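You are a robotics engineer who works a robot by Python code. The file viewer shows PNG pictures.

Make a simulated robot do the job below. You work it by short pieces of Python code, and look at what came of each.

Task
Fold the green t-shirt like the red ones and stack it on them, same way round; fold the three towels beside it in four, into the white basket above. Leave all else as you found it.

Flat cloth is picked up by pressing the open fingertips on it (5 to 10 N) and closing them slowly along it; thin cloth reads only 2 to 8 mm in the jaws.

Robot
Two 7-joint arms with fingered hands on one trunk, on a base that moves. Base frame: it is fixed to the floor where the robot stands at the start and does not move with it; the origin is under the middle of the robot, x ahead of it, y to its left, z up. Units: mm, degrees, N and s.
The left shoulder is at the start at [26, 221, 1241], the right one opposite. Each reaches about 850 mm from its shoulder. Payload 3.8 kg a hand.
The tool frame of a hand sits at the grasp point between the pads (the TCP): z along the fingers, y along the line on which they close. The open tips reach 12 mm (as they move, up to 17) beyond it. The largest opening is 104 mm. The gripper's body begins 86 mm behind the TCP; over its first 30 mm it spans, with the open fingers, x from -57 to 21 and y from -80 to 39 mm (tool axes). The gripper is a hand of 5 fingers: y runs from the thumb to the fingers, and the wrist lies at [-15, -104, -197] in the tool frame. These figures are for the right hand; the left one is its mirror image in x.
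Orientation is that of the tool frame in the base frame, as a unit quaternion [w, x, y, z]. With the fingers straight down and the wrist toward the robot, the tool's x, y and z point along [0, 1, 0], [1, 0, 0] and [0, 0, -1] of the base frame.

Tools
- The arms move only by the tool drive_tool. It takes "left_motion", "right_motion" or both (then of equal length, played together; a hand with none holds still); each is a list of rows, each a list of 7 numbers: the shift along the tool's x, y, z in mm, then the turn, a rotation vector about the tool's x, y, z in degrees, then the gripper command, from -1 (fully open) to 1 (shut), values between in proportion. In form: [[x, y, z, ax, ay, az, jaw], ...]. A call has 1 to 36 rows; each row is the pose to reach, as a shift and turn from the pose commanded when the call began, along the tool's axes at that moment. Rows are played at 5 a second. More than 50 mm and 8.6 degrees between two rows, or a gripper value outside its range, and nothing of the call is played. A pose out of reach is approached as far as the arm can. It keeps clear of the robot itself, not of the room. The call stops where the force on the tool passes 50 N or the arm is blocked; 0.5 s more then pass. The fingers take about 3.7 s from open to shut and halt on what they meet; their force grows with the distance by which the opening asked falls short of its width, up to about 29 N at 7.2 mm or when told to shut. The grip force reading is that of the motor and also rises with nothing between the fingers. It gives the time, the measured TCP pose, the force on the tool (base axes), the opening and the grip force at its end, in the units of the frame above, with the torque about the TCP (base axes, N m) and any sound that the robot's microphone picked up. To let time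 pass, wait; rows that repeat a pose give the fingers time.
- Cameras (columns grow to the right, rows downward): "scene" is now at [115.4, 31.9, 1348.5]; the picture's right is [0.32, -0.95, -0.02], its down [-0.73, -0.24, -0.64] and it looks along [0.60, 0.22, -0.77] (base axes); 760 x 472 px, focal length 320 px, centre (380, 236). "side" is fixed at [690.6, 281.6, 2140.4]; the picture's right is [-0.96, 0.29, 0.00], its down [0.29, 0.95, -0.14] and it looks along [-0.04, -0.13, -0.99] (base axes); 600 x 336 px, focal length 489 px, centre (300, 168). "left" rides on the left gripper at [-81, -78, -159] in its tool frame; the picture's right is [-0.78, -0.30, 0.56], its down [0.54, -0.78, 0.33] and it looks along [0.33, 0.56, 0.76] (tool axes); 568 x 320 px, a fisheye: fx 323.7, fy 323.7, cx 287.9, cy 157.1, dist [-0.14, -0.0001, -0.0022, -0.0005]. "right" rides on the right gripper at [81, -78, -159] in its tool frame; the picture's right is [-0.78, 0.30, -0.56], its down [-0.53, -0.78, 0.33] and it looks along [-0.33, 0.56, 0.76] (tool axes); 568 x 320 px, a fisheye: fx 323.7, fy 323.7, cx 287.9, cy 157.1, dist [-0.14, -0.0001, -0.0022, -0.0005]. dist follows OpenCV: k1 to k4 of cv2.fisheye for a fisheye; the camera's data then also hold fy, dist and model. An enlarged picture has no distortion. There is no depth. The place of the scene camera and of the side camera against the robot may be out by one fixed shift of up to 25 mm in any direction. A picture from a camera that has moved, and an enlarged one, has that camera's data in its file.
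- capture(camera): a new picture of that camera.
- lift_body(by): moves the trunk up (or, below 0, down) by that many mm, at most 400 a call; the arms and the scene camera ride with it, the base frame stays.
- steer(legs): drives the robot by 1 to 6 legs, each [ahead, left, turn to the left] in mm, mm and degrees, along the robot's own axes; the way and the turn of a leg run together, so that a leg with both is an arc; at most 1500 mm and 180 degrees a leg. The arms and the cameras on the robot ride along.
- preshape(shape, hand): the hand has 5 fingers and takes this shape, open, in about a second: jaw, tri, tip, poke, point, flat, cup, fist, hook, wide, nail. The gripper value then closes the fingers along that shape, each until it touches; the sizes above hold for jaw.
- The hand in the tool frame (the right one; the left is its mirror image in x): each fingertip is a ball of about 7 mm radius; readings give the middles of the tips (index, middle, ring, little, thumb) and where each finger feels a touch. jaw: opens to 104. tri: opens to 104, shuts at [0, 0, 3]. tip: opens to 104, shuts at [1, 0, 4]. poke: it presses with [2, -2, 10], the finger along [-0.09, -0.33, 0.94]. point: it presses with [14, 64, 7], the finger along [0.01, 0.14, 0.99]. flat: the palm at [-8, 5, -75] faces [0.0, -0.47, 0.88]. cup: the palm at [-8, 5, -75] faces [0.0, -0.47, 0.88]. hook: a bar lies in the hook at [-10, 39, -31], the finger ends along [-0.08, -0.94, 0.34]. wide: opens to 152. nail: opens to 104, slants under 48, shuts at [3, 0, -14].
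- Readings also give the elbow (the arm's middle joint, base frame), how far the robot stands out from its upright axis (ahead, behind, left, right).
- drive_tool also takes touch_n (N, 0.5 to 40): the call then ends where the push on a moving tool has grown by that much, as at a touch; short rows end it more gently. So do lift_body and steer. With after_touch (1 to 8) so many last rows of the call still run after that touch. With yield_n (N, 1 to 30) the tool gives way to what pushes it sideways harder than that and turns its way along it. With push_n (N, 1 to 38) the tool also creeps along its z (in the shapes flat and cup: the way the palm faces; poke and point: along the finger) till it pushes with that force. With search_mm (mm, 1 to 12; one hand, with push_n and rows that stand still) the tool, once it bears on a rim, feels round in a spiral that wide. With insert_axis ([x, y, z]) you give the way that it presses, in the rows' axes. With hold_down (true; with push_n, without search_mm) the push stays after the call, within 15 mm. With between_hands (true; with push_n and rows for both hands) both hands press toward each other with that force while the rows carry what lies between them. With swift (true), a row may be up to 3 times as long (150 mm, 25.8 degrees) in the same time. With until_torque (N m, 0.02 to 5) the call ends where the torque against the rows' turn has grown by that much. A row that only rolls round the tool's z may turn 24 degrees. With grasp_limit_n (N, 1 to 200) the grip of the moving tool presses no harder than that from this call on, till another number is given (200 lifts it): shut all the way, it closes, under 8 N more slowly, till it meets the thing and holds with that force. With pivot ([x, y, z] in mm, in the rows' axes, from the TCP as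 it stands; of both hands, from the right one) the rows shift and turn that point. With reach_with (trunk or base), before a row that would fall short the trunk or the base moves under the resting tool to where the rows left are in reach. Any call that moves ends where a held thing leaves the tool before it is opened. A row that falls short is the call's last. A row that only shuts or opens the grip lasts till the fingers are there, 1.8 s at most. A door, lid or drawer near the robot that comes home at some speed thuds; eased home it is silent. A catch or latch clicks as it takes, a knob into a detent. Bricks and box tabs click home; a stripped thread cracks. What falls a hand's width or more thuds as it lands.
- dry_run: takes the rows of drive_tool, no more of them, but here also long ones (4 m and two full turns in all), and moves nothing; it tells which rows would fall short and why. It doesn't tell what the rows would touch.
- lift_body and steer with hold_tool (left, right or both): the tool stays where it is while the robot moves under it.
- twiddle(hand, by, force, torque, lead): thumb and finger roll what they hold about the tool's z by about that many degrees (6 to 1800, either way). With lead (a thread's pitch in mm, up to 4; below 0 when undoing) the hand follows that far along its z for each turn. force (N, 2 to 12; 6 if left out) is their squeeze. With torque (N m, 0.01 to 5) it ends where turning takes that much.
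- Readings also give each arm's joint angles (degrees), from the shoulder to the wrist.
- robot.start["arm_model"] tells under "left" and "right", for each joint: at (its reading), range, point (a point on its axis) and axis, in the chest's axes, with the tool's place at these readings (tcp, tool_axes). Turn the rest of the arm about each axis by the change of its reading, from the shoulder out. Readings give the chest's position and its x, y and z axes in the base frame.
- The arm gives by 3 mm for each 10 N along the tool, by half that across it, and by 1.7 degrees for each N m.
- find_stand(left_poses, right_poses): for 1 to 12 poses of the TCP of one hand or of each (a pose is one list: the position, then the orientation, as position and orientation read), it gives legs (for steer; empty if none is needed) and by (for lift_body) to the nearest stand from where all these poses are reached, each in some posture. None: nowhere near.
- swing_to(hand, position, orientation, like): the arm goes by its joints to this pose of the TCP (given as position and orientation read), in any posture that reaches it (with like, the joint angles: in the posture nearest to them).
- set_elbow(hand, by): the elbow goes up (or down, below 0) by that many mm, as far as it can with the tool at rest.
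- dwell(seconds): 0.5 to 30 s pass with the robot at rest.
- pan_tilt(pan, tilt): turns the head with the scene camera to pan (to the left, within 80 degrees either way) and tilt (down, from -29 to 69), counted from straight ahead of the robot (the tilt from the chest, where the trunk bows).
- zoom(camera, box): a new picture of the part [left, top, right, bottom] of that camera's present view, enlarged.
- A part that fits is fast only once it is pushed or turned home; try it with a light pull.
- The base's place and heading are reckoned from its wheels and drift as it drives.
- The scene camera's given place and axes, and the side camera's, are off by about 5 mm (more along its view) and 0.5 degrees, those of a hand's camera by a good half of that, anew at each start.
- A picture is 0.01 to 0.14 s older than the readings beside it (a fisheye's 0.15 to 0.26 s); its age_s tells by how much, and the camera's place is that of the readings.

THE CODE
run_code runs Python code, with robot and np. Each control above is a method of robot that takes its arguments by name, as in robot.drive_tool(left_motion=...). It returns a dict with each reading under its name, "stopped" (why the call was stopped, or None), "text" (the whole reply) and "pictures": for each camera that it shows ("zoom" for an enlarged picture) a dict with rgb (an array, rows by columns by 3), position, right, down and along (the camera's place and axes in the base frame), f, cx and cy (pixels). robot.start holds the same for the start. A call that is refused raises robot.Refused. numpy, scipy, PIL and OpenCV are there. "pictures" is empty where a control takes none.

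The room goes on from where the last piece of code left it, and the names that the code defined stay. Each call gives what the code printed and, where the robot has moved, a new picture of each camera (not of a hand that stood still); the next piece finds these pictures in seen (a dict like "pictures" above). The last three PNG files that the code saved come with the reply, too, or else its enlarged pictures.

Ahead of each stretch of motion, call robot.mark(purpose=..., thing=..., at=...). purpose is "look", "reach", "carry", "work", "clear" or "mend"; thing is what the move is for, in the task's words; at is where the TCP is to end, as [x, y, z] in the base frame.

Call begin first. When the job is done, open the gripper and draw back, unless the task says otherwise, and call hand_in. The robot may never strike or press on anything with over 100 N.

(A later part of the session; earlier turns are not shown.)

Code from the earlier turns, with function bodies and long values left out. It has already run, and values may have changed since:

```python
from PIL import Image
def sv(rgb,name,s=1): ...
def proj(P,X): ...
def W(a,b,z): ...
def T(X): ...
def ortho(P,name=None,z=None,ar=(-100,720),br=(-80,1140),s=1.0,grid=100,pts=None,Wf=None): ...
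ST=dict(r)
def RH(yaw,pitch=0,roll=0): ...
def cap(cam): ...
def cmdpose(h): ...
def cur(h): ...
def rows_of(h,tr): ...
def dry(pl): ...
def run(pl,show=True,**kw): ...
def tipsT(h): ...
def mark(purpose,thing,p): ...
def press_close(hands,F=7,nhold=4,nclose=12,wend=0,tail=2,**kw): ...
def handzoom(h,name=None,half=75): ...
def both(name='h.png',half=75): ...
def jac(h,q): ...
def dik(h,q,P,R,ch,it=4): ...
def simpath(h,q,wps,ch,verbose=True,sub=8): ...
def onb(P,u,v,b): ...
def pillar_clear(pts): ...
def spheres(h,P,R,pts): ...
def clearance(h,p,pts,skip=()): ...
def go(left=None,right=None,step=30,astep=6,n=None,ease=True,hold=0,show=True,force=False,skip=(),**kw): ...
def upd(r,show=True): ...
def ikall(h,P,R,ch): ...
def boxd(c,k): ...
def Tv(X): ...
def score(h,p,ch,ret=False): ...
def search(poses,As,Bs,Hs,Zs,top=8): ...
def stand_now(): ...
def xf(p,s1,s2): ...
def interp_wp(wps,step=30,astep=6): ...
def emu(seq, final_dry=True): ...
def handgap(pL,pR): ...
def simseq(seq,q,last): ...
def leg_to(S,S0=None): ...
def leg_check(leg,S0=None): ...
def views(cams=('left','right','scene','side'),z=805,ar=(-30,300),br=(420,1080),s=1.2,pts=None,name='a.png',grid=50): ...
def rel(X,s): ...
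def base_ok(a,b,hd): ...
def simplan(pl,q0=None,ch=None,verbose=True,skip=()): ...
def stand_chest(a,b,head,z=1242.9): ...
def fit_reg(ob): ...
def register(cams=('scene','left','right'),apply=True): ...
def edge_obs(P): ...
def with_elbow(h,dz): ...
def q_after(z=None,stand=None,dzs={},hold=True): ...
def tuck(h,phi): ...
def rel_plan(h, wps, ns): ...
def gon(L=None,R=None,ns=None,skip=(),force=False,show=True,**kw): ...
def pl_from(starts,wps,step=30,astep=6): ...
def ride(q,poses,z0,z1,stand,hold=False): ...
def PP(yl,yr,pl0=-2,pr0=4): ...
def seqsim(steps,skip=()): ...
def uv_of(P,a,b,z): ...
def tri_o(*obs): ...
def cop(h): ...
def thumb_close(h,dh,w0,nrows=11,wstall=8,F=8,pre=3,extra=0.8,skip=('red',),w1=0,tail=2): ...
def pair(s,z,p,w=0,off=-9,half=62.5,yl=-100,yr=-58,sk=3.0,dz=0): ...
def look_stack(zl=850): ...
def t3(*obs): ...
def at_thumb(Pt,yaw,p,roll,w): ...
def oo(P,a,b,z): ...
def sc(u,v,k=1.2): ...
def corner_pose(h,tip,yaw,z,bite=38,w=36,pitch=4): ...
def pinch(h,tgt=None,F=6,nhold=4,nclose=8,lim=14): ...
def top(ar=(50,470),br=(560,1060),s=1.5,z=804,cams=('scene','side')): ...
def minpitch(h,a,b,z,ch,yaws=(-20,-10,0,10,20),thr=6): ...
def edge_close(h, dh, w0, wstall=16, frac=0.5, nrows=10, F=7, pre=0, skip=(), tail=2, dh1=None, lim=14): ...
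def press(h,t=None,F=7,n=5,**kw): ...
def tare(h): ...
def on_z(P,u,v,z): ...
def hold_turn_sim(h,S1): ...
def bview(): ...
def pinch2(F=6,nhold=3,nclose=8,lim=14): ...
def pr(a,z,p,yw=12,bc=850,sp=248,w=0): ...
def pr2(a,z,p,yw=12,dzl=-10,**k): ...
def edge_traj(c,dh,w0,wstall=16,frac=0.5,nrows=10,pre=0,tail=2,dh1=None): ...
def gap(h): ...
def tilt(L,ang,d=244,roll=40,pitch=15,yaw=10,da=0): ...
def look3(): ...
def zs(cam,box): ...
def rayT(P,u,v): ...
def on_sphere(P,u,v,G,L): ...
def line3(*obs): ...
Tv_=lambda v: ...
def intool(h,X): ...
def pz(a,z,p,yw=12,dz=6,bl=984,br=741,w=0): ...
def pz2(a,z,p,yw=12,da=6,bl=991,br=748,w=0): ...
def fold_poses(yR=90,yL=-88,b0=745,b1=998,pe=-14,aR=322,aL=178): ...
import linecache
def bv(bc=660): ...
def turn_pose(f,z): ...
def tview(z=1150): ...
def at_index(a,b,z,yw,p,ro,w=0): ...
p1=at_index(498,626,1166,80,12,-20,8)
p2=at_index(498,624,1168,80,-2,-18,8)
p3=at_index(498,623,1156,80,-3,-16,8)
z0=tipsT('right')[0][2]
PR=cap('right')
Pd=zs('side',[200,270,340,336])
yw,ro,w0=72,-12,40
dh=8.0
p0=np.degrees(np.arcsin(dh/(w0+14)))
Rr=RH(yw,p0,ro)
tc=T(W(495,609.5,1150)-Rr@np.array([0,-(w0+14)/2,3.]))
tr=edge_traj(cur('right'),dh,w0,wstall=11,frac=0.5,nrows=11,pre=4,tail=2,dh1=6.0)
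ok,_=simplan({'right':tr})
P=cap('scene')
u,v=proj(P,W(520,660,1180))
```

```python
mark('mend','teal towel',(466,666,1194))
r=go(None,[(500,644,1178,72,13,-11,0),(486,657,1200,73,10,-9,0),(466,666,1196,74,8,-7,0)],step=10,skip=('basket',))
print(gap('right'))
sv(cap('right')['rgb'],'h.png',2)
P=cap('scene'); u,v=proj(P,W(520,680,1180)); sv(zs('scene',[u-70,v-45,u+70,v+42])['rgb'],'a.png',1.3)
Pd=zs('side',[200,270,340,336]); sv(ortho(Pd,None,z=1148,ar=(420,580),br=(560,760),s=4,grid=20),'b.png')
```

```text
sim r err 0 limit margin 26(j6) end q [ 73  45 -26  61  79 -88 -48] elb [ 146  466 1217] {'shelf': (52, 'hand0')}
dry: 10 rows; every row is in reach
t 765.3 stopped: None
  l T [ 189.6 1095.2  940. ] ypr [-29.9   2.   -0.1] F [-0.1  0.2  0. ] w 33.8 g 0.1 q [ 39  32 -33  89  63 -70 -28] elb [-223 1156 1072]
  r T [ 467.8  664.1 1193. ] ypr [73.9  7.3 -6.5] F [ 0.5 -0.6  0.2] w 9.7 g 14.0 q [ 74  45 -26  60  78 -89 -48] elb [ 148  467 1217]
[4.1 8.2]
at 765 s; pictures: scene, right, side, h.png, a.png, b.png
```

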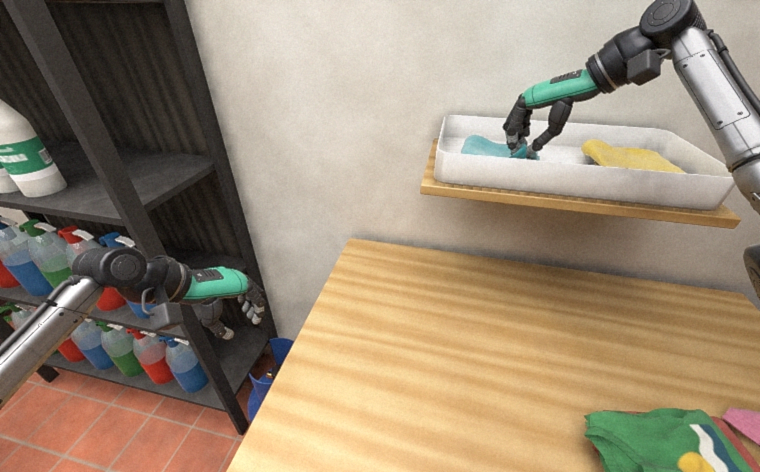

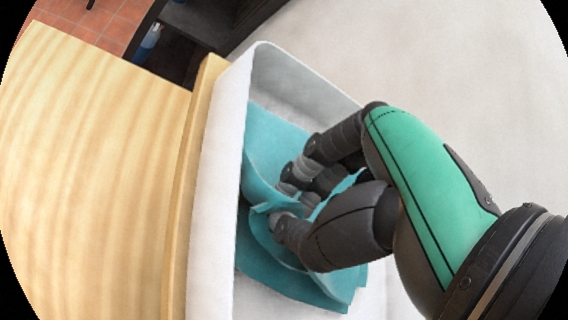

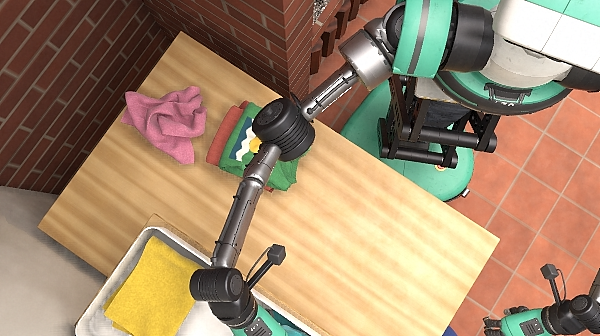

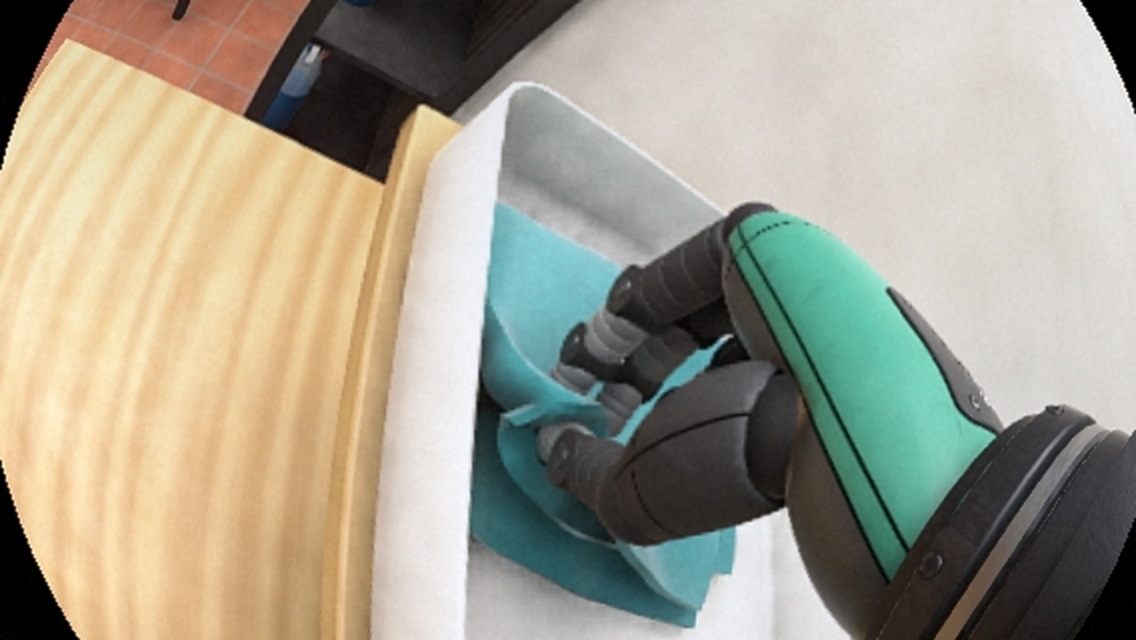

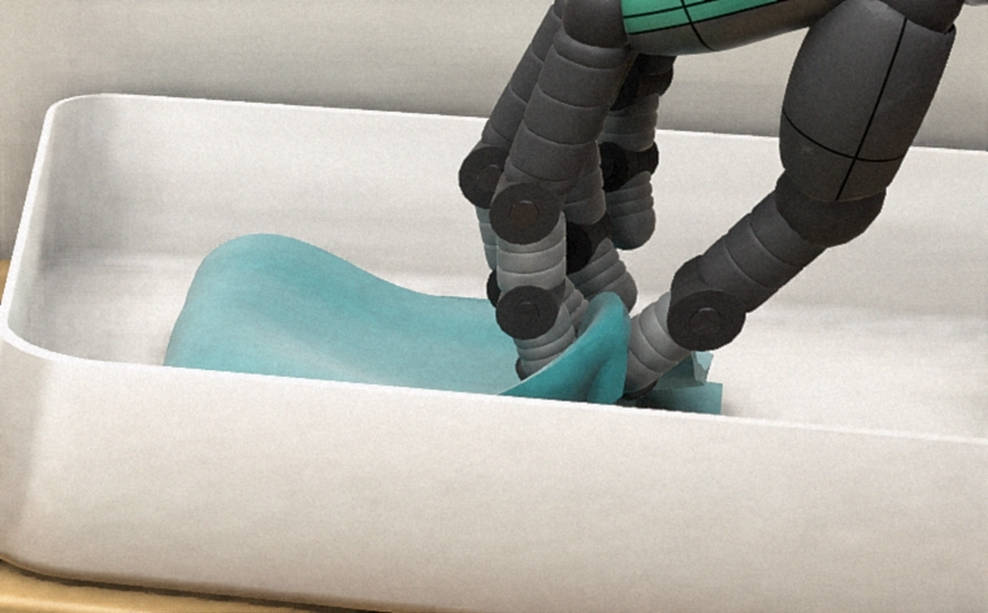

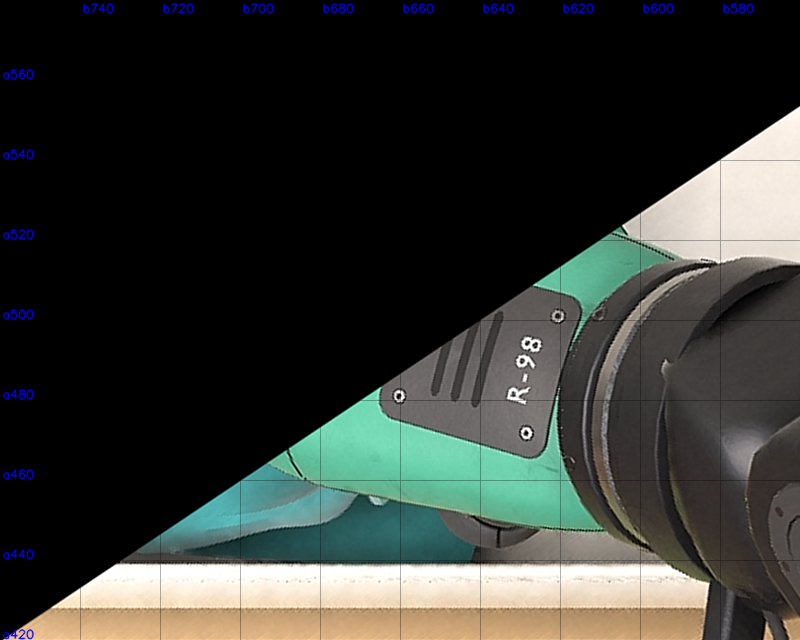

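```python
Z=zs('right',[230,180,400,320]); sv(np.hstack([Z['rgb'],ortho(Z,None,z=1146,ar=(480,670),br=(570,700),s=568/190,grid=20)[:568]]),'h.png',1.5)
```

```text
at 765 s; pictures: h.png
```

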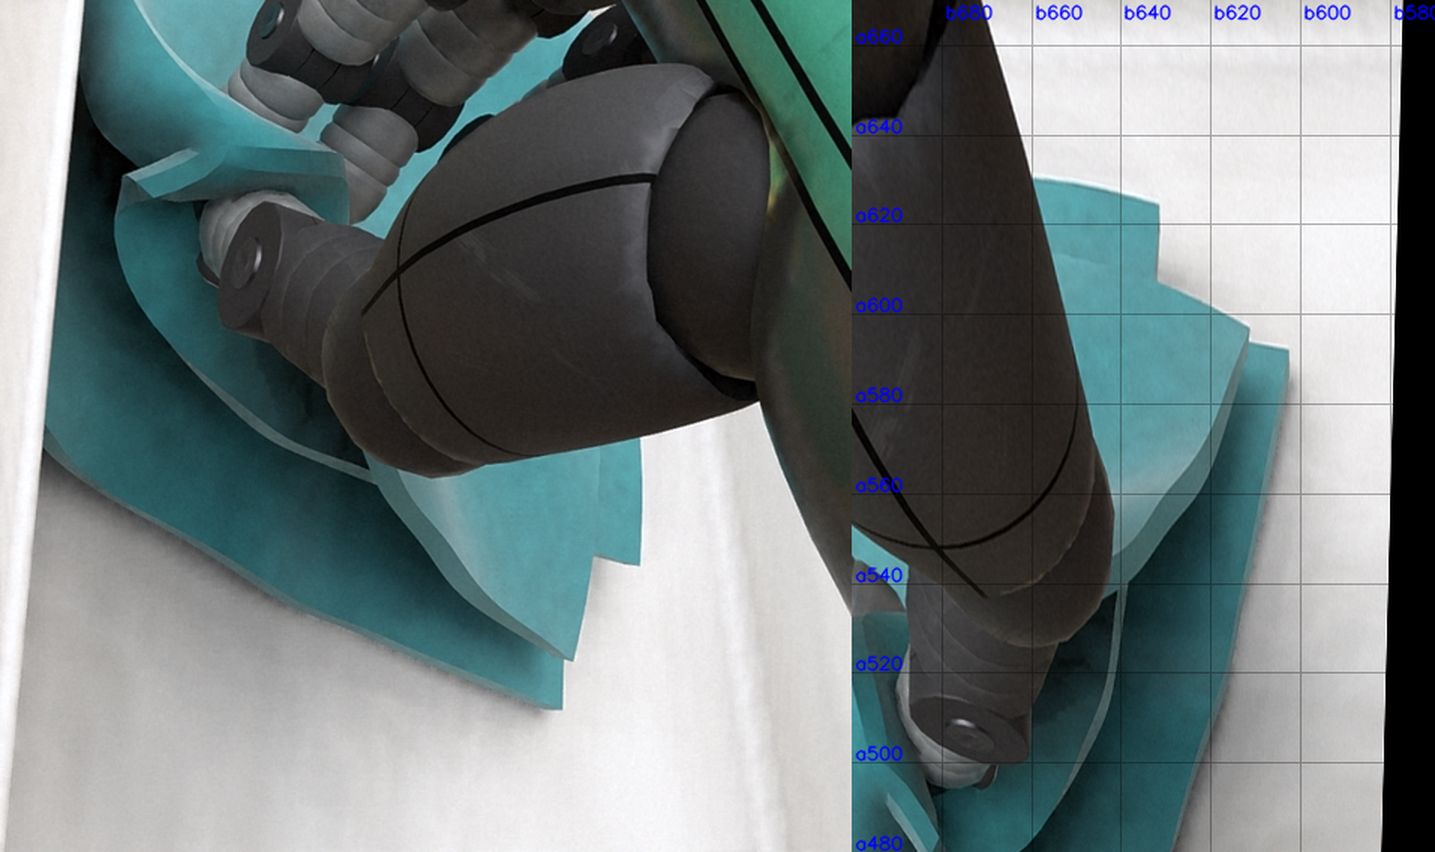

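```python
mark('mend','teal towel',(460,661,1165))
r=gon(None,[(461,663,1178,77,6,-6,0),(460,661,1165,78,5,-5,0)],[3,3],skip=('basket',),show=False); print(r['stopped'],ST['right_force'])
mark('clear','teal towel',(545,600,1255))
r=gon(None,[(460,657,1166,78,5,-5,22),(461,645,1172,78,5,-5,28),(466,634,1205,76,7,-6,30),(510,612,1245,46,13,-3,32),(555,598,1258,16,16,0,32)],[4,2,3,5,5],skip=('basket',))
tview(1146)
```

```text
sim r err 0 limit margin 24(j6) end q [ 72  45 -26  59  80 -91 -52] elb [ 147  468 1210] {'shelf': (58, 'hand0')}
dry: 6 rows; every row is in reach
None [1.2, 0.2, 0.3]
sim r err 0 limit margin 21(j6) end q [ 79  47 -30  62  47 -74   5] elb [ 147  458 1239] {'shelf': (58, 'hand0')}
dry: 19 rows; every row is in reach
t 771.2 stopped: None
  l T [ 189.6 1095.3  940. ] ypr [-29.9   2.   -0.1] F [ 0.3 -0.3  0.6] w 33.8 g 0.1 q [ 39  32 -33  89  63 -70 -28] elb [-223 1156 1071]
  r T [ 554.3  597.6 1258.2] ypr [15.9 16.2  0.1] F [ 0.3 -0.5  0. ] w 32.1 g 0.0 q [ 79  48 -30  63  47 -74   6] elb [ 147  457 1238]
at 771 s; pictures: scene, right, side, h.png, a.png, b.png
```

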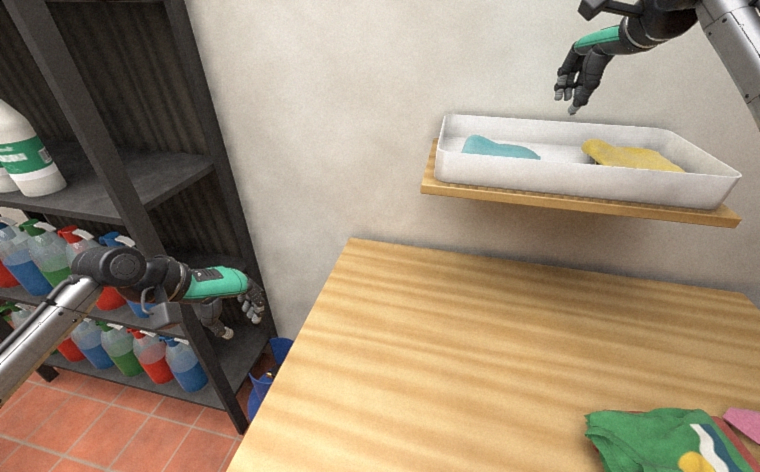

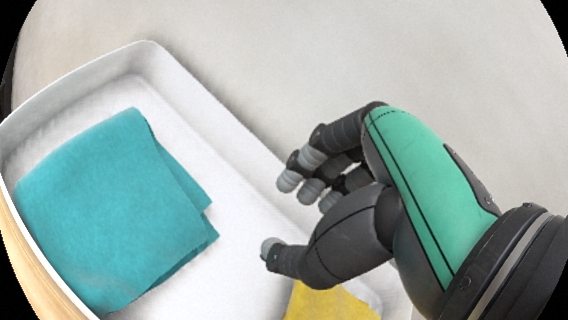

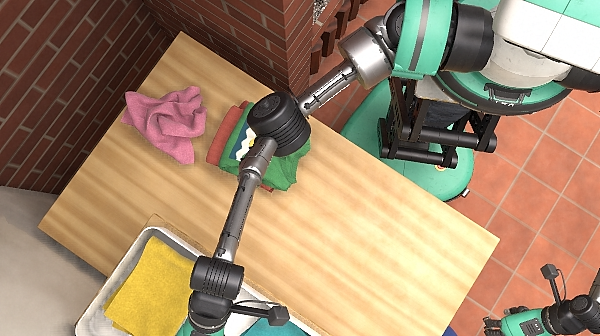

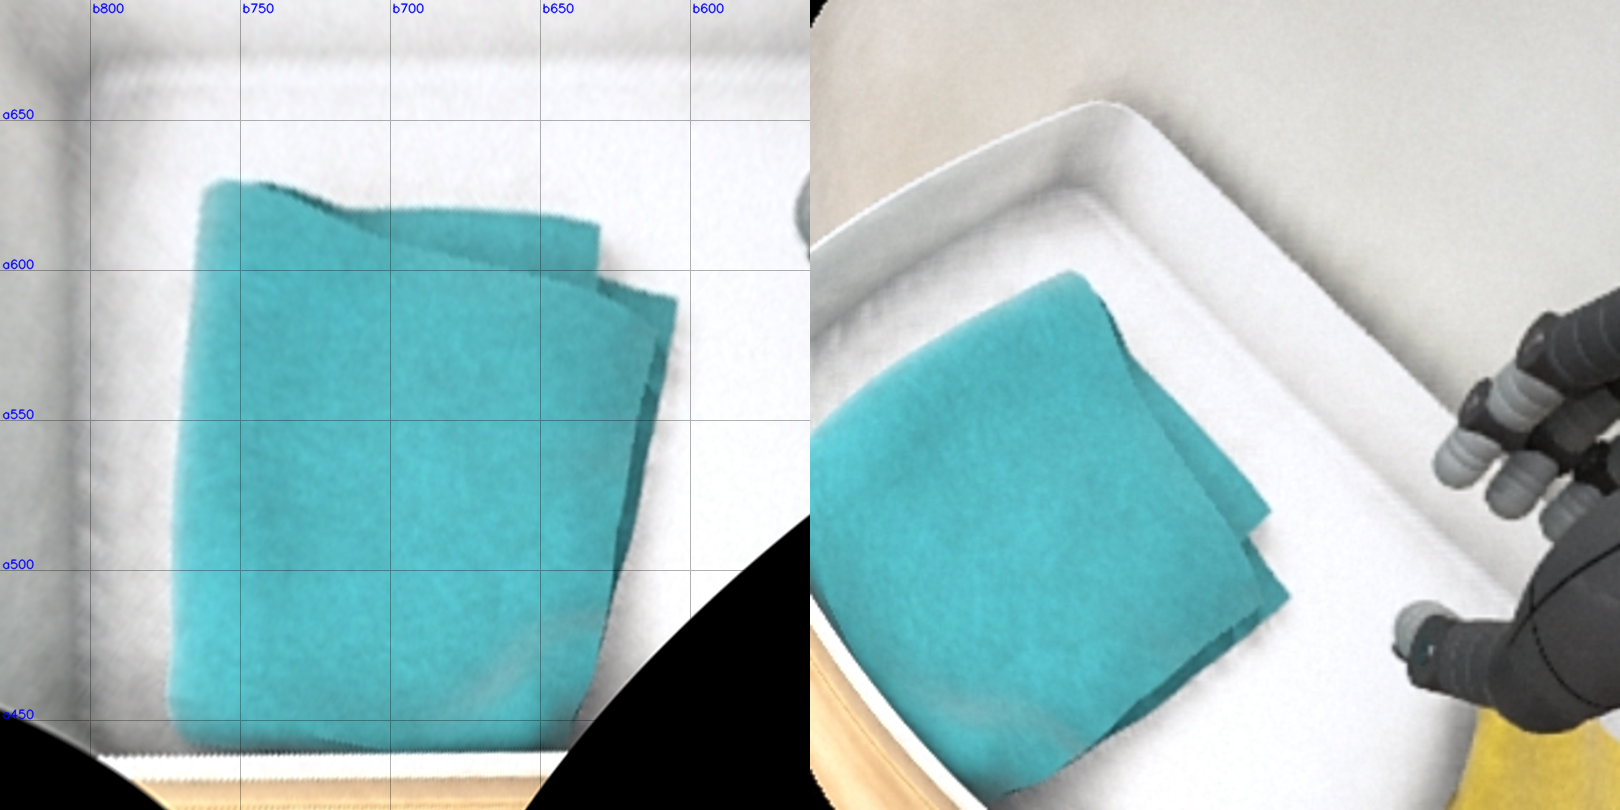

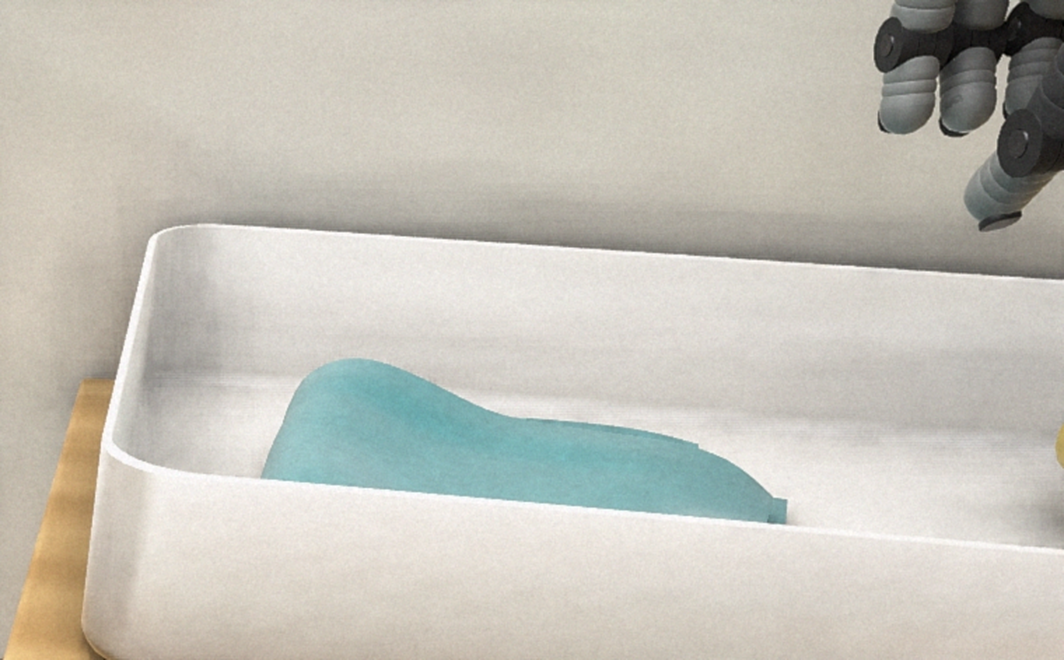

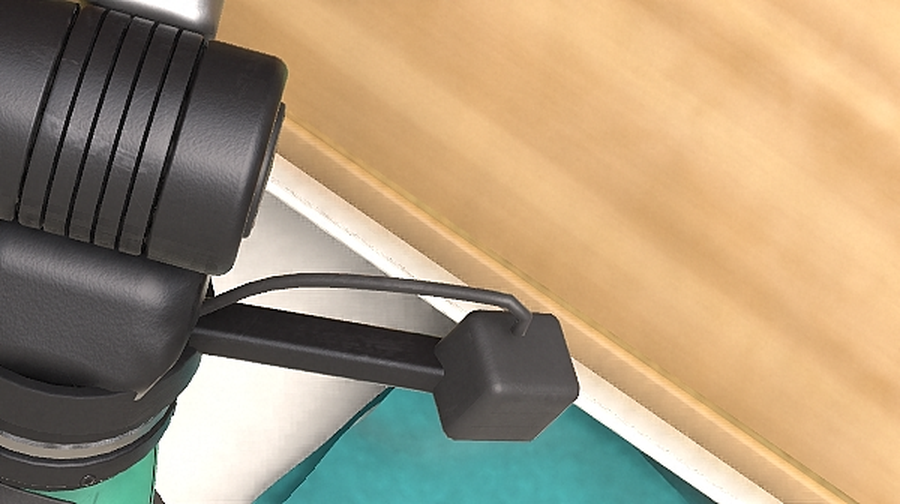

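```python
mark('carry','teal towel',(562,728,1160))
r=go(None,[(552,660,1228,12,8,0,14),(545,698,1172,8,2,0,6)],step=22,show=False); tare('right')
tr=np.array([(545,698,z,8,2,0,6) for z in (1166,1162,1161,1161,1161)]+[(545+17*f,698+30*f,1161,8+8*f,2,0,6) for f in np.linspace(0,1,9)[1:]])
ok,_=simplan({'right':tr}); assert ok; assert dry({'right':tr})
r=run({'right':tr},False,push_n=3.5); print(tipsT('right').round(),cop('right'))
mark('clear','teal towel',(545,600,1258))
c=cur('right')
r=gon(None,[(c[0],c[1],c[2]+25,16,4,0,8),(556,680,1240,16,12,0,20),(545,604,1262,14,18,0,30)],[2,3,3])
tview(1146)
```

```text
sim r err 0 limit margin 35(j6) end q [ 82  32 -40  50  37 -79  20] elb [ 163  537 1238] {'shelf': (63, 'hand0'), 'basket': (48, 'hand3'), 'bskF': (60, 'hand0')}
dry: 8 rows; every row is in reach
sim r err 0 limit margin 32(j4) end q [ 87  25 -39  35  39 -72   8] elb [ 163  575 1258] {'shelf': (52, 'hand0'), 'basket': (42, 'hand3'), 'wall': (53, 'hand0'), 'bskL': (52, 'hand0'), 'bskF': (39, 'hand0')}
dry: 13 rows; every row is in reach
[[ 570.  736. 1157.]
 [ 574.  720. 1158.]
 [ 579.  705. 1160.]
 [ 584.  689. 1173.]
 [ 550.  725. 1157.]] (array([-0.5, -0.5, -2.7]), np.float64(-11.4), np.float64(1.8))
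sim r err 0 limit margin 34(j4) end q [ 76  49 -29  69  45 -74  11] elb [ 143  451 1228] {'shelf': (64, 'hand0'), 'basket': (61, 'hand3'), 'wall': (55, 'hand0'), 'bskL': (56, 'hand0'), 'bskF': (46, 'hand0')}
dry: 8 rows; every row is in reach
t 778.8 stopped: None
  l T [ 189.7 1095.4  939.8] ypr [-29.9   2.   -0.1] F [0.  0.  0.1] w 33.8 g 0.0 q [ 39  32 -33  89  63 -70 -28] elb [-223 1156 1071]
  r T [ 545.8  603.4 1260.8] ypr [14.1 18.   0.1] F [ 0.3 -0.5 -0.2] w 28.6 g 0.2 q [ 75  48 -27  69  44 -75  10] elb [ 144  452 1225]
at 779 s; pictures: scene, right, side, h.png, a.png, b.png
```

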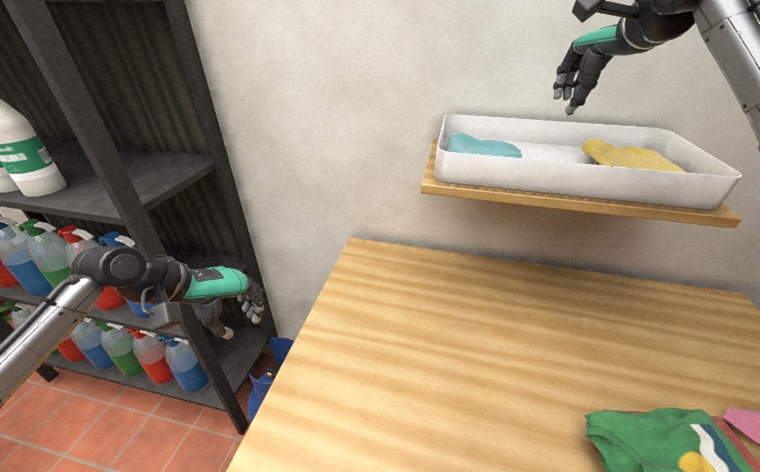

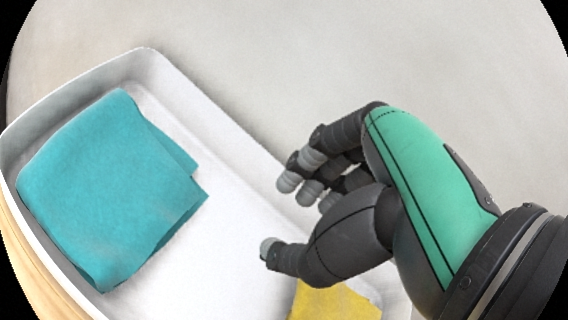

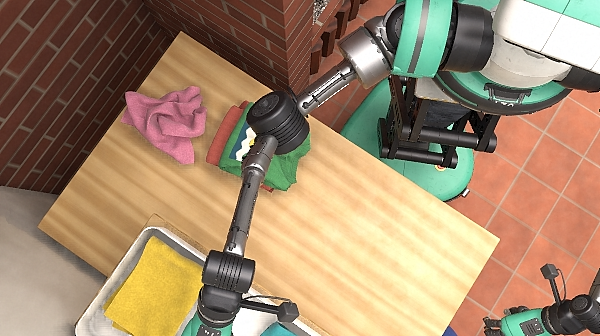

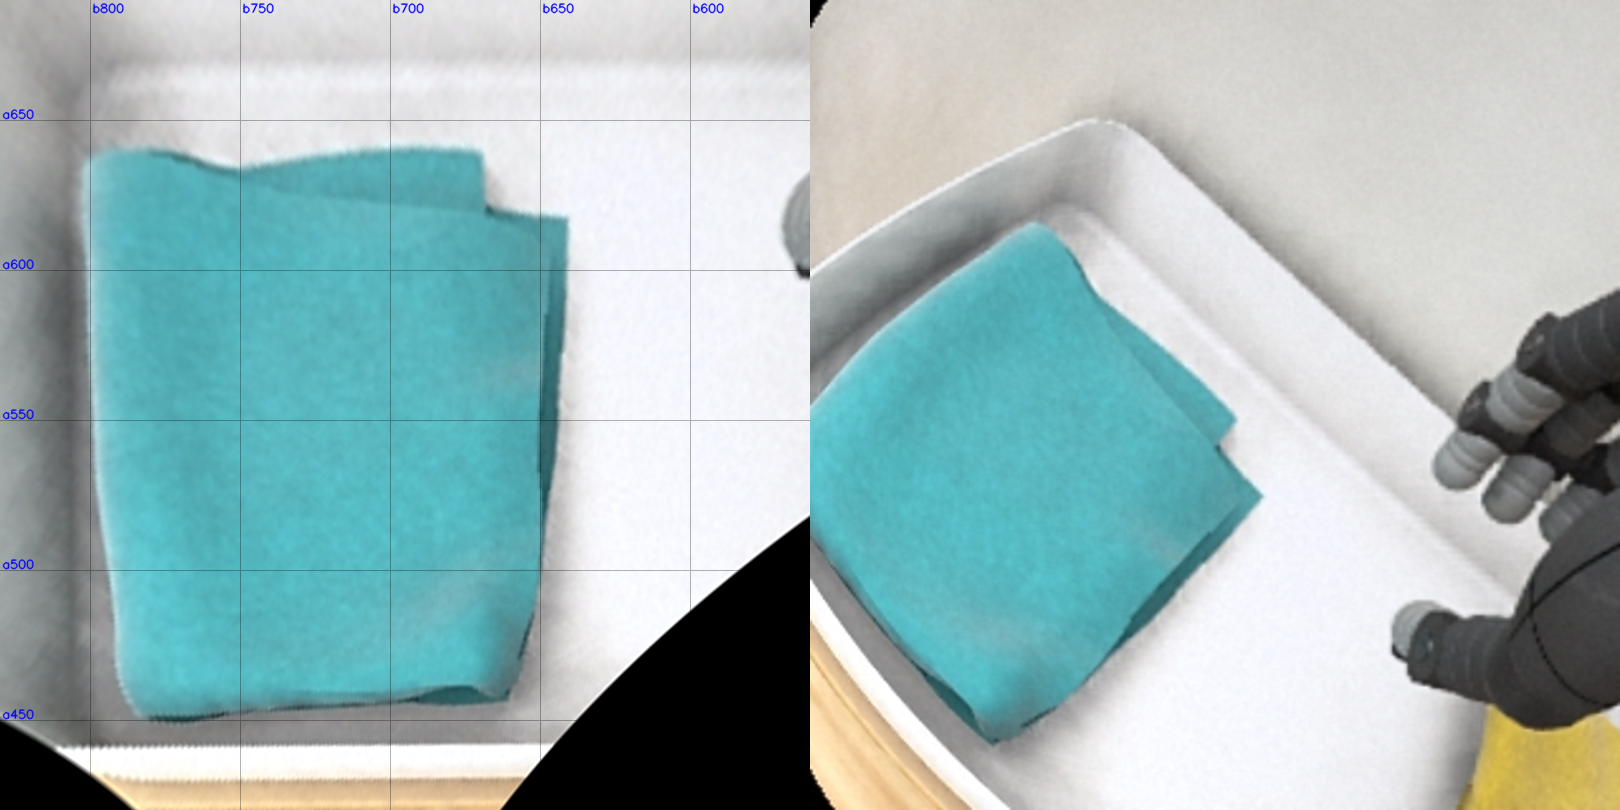

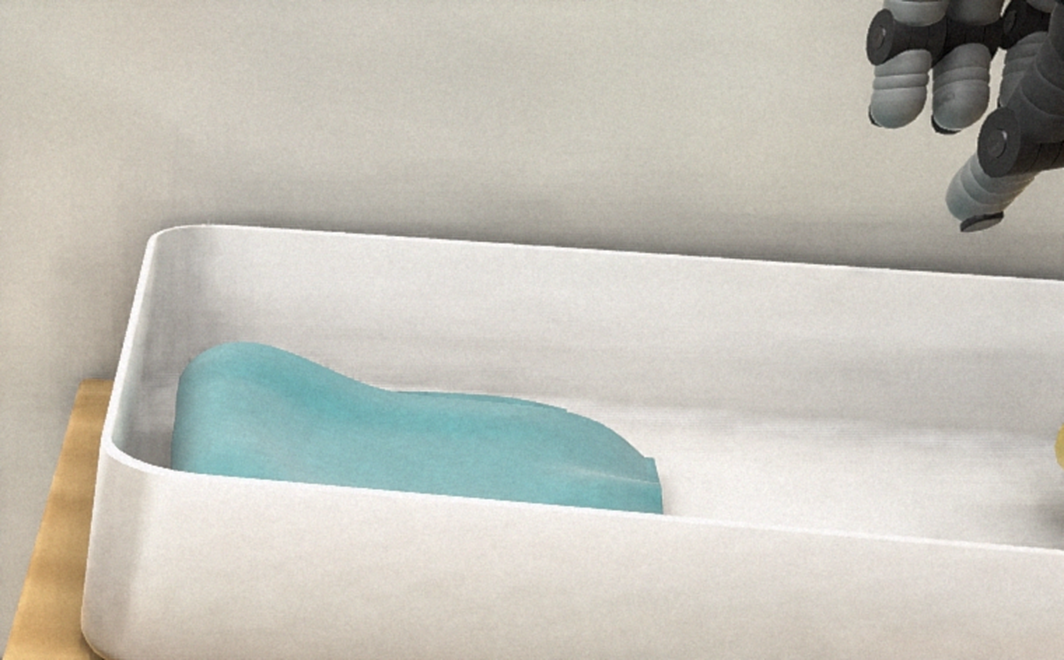

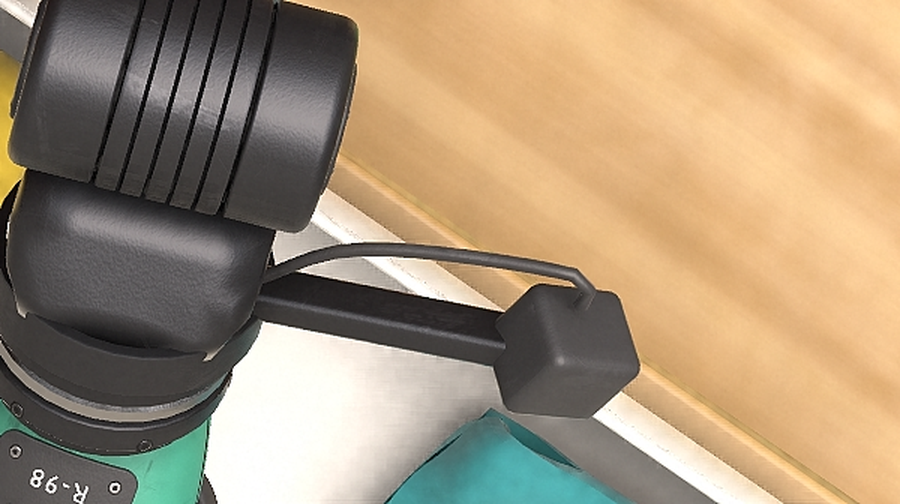

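```python
ks=sorted([k for k in linecache.cache if k.startswith('code') and k[4:].isdigit()],key=lambda k:int(k[4:]))
idx=[i for i,k in enumerate(ks) if "teal" in ''.join(linecache.cache[k][2])]
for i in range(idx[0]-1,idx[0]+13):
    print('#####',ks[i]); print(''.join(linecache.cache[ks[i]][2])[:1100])
Pd=zs('side',[105,65,235,185]); sv(ortho(Pd,None,z=806,ar=(60,400),br=(-20,340),s=3,grid=50),'a.png')
```

```text
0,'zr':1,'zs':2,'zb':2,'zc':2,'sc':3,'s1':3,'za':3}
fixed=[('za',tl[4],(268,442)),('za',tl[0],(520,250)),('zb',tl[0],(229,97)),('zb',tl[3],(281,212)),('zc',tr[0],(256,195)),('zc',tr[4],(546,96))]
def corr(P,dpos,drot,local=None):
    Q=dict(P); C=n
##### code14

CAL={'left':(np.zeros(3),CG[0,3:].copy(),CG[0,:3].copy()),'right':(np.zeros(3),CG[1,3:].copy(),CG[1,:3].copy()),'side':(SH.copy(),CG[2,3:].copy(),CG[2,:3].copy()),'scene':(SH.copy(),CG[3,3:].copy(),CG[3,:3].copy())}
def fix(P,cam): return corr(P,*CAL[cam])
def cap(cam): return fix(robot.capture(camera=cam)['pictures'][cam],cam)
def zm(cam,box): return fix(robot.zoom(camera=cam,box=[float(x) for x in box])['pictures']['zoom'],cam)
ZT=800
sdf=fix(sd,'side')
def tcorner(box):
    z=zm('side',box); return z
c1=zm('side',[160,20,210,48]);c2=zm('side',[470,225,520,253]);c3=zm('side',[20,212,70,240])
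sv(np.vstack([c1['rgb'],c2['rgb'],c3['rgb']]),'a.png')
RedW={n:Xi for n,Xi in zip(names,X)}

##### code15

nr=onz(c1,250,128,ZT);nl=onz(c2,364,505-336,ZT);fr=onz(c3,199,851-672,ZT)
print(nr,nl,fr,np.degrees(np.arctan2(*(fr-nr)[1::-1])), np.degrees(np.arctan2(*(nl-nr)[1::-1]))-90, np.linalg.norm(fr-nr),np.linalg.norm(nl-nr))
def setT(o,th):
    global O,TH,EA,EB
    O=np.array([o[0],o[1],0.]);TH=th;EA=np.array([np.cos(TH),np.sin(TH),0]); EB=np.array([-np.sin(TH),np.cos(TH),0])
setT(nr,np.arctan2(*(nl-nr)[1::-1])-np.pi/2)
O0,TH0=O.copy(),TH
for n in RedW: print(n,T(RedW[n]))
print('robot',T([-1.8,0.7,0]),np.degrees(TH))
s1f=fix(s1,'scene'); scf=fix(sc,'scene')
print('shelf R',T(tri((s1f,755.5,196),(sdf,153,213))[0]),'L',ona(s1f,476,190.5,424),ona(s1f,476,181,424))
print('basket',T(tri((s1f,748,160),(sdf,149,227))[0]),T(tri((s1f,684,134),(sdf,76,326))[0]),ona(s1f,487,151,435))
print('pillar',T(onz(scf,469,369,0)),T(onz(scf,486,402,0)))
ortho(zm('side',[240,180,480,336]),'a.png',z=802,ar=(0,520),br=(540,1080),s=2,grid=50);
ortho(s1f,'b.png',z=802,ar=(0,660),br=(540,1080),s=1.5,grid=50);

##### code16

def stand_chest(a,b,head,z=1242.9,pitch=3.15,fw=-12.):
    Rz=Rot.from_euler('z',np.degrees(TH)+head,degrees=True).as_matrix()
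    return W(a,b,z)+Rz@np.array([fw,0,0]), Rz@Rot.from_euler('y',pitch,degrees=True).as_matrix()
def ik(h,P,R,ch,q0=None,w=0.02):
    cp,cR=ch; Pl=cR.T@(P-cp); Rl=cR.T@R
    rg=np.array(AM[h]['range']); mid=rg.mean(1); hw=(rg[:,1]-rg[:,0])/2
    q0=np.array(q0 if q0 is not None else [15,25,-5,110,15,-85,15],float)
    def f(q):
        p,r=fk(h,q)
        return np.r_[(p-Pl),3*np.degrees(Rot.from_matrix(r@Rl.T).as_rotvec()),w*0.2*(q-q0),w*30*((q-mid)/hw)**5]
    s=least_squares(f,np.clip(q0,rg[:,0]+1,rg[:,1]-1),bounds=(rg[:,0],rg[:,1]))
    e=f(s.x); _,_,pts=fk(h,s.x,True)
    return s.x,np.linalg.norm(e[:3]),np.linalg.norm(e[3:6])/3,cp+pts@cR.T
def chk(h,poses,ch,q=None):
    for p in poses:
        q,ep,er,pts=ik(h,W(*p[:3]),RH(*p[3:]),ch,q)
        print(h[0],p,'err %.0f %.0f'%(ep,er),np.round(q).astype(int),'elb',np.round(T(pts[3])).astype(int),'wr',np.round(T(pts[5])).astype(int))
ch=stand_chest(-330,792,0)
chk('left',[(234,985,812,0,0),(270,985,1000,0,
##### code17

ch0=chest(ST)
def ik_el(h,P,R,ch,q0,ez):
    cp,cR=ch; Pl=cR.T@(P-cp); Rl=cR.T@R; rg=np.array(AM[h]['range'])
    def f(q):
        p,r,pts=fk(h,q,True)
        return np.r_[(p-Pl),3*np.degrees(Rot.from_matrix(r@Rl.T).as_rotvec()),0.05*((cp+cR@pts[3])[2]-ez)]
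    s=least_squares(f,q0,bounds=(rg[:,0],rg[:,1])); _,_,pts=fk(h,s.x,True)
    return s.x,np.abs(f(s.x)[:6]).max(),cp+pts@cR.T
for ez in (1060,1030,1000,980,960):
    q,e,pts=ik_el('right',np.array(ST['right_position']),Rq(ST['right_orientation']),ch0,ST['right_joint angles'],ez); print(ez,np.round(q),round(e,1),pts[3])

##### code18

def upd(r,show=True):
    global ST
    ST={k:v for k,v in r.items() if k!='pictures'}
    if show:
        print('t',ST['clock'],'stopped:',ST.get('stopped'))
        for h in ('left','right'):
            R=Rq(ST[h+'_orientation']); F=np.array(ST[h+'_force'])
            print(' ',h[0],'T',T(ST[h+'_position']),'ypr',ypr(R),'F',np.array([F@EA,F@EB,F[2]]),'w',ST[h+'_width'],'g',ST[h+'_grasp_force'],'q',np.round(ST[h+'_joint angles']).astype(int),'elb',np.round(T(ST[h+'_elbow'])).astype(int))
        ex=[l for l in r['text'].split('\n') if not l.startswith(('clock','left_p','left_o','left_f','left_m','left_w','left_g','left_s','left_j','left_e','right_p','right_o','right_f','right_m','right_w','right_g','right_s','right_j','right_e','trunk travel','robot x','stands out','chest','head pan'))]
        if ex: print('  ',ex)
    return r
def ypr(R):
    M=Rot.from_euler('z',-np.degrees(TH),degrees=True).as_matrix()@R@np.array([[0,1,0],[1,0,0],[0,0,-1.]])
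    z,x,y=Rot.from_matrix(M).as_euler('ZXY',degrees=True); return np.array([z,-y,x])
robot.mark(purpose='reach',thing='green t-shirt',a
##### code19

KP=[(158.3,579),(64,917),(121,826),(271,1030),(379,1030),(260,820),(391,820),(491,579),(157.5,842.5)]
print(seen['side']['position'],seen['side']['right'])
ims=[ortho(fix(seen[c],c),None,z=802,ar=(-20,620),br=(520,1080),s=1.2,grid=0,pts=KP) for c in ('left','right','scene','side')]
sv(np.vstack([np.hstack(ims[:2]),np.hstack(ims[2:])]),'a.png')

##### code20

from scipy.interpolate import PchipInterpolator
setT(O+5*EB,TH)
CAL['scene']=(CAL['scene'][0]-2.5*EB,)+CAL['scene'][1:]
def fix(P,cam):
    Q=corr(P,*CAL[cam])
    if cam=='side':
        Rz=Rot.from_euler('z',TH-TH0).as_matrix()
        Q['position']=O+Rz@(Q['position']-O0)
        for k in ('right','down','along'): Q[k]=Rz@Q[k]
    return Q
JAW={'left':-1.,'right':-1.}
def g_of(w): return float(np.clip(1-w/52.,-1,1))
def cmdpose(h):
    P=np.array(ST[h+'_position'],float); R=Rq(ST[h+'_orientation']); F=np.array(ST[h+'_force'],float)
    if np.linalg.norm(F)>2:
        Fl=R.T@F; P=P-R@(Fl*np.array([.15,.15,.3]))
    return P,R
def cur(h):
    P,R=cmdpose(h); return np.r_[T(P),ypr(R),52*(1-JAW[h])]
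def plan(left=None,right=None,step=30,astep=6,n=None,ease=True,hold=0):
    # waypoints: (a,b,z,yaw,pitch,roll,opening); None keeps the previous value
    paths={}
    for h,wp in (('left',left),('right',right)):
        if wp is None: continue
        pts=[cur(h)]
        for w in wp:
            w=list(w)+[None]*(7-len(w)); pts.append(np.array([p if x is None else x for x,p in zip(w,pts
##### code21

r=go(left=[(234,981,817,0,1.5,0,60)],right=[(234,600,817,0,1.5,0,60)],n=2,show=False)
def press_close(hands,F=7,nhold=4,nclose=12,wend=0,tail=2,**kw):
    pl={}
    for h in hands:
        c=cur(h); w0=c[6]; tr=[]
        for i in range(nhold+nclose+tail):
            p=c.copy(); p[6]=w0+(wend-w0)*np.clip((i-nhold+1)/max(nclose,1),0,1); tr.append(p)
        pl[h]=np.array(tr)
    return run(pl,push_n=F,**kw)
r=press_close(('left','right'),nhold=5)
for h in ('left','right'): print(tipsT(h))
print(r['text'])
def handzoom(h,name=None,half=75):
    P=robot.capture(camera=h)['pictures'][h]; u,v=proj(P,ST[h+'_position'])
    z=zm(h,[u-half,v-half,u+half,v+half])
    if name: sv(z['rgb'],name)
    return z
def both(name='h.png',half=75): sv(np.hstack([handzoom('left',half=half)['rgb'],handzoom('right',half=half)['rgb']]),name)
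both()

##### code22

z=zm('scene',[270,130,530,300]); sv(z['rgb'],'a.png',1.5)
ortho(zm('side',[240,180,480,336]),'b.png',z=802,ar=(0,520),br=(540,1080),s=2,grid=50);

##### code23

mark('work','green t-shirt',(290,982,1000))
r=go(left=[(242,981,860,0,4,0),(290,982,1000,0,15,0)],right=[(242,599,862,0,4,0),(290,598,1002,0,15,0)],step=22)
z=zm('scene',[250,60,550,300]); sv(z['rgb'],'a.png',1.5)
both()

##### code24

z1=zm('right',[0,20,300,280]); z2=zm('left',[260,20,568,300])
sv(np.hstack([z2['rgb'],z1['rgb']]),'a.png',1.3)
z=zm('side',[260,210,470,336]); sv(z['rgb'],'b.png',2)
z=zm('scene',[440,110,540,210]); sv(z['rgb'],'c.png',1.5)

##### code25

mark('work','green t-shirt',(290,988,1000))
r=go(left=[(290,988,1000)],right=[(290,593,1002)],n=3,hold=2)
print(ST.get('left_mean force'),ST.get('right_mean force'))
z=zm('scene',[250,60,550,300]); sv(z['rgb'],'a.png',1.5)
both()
at 779 s; pictures: a.png
```

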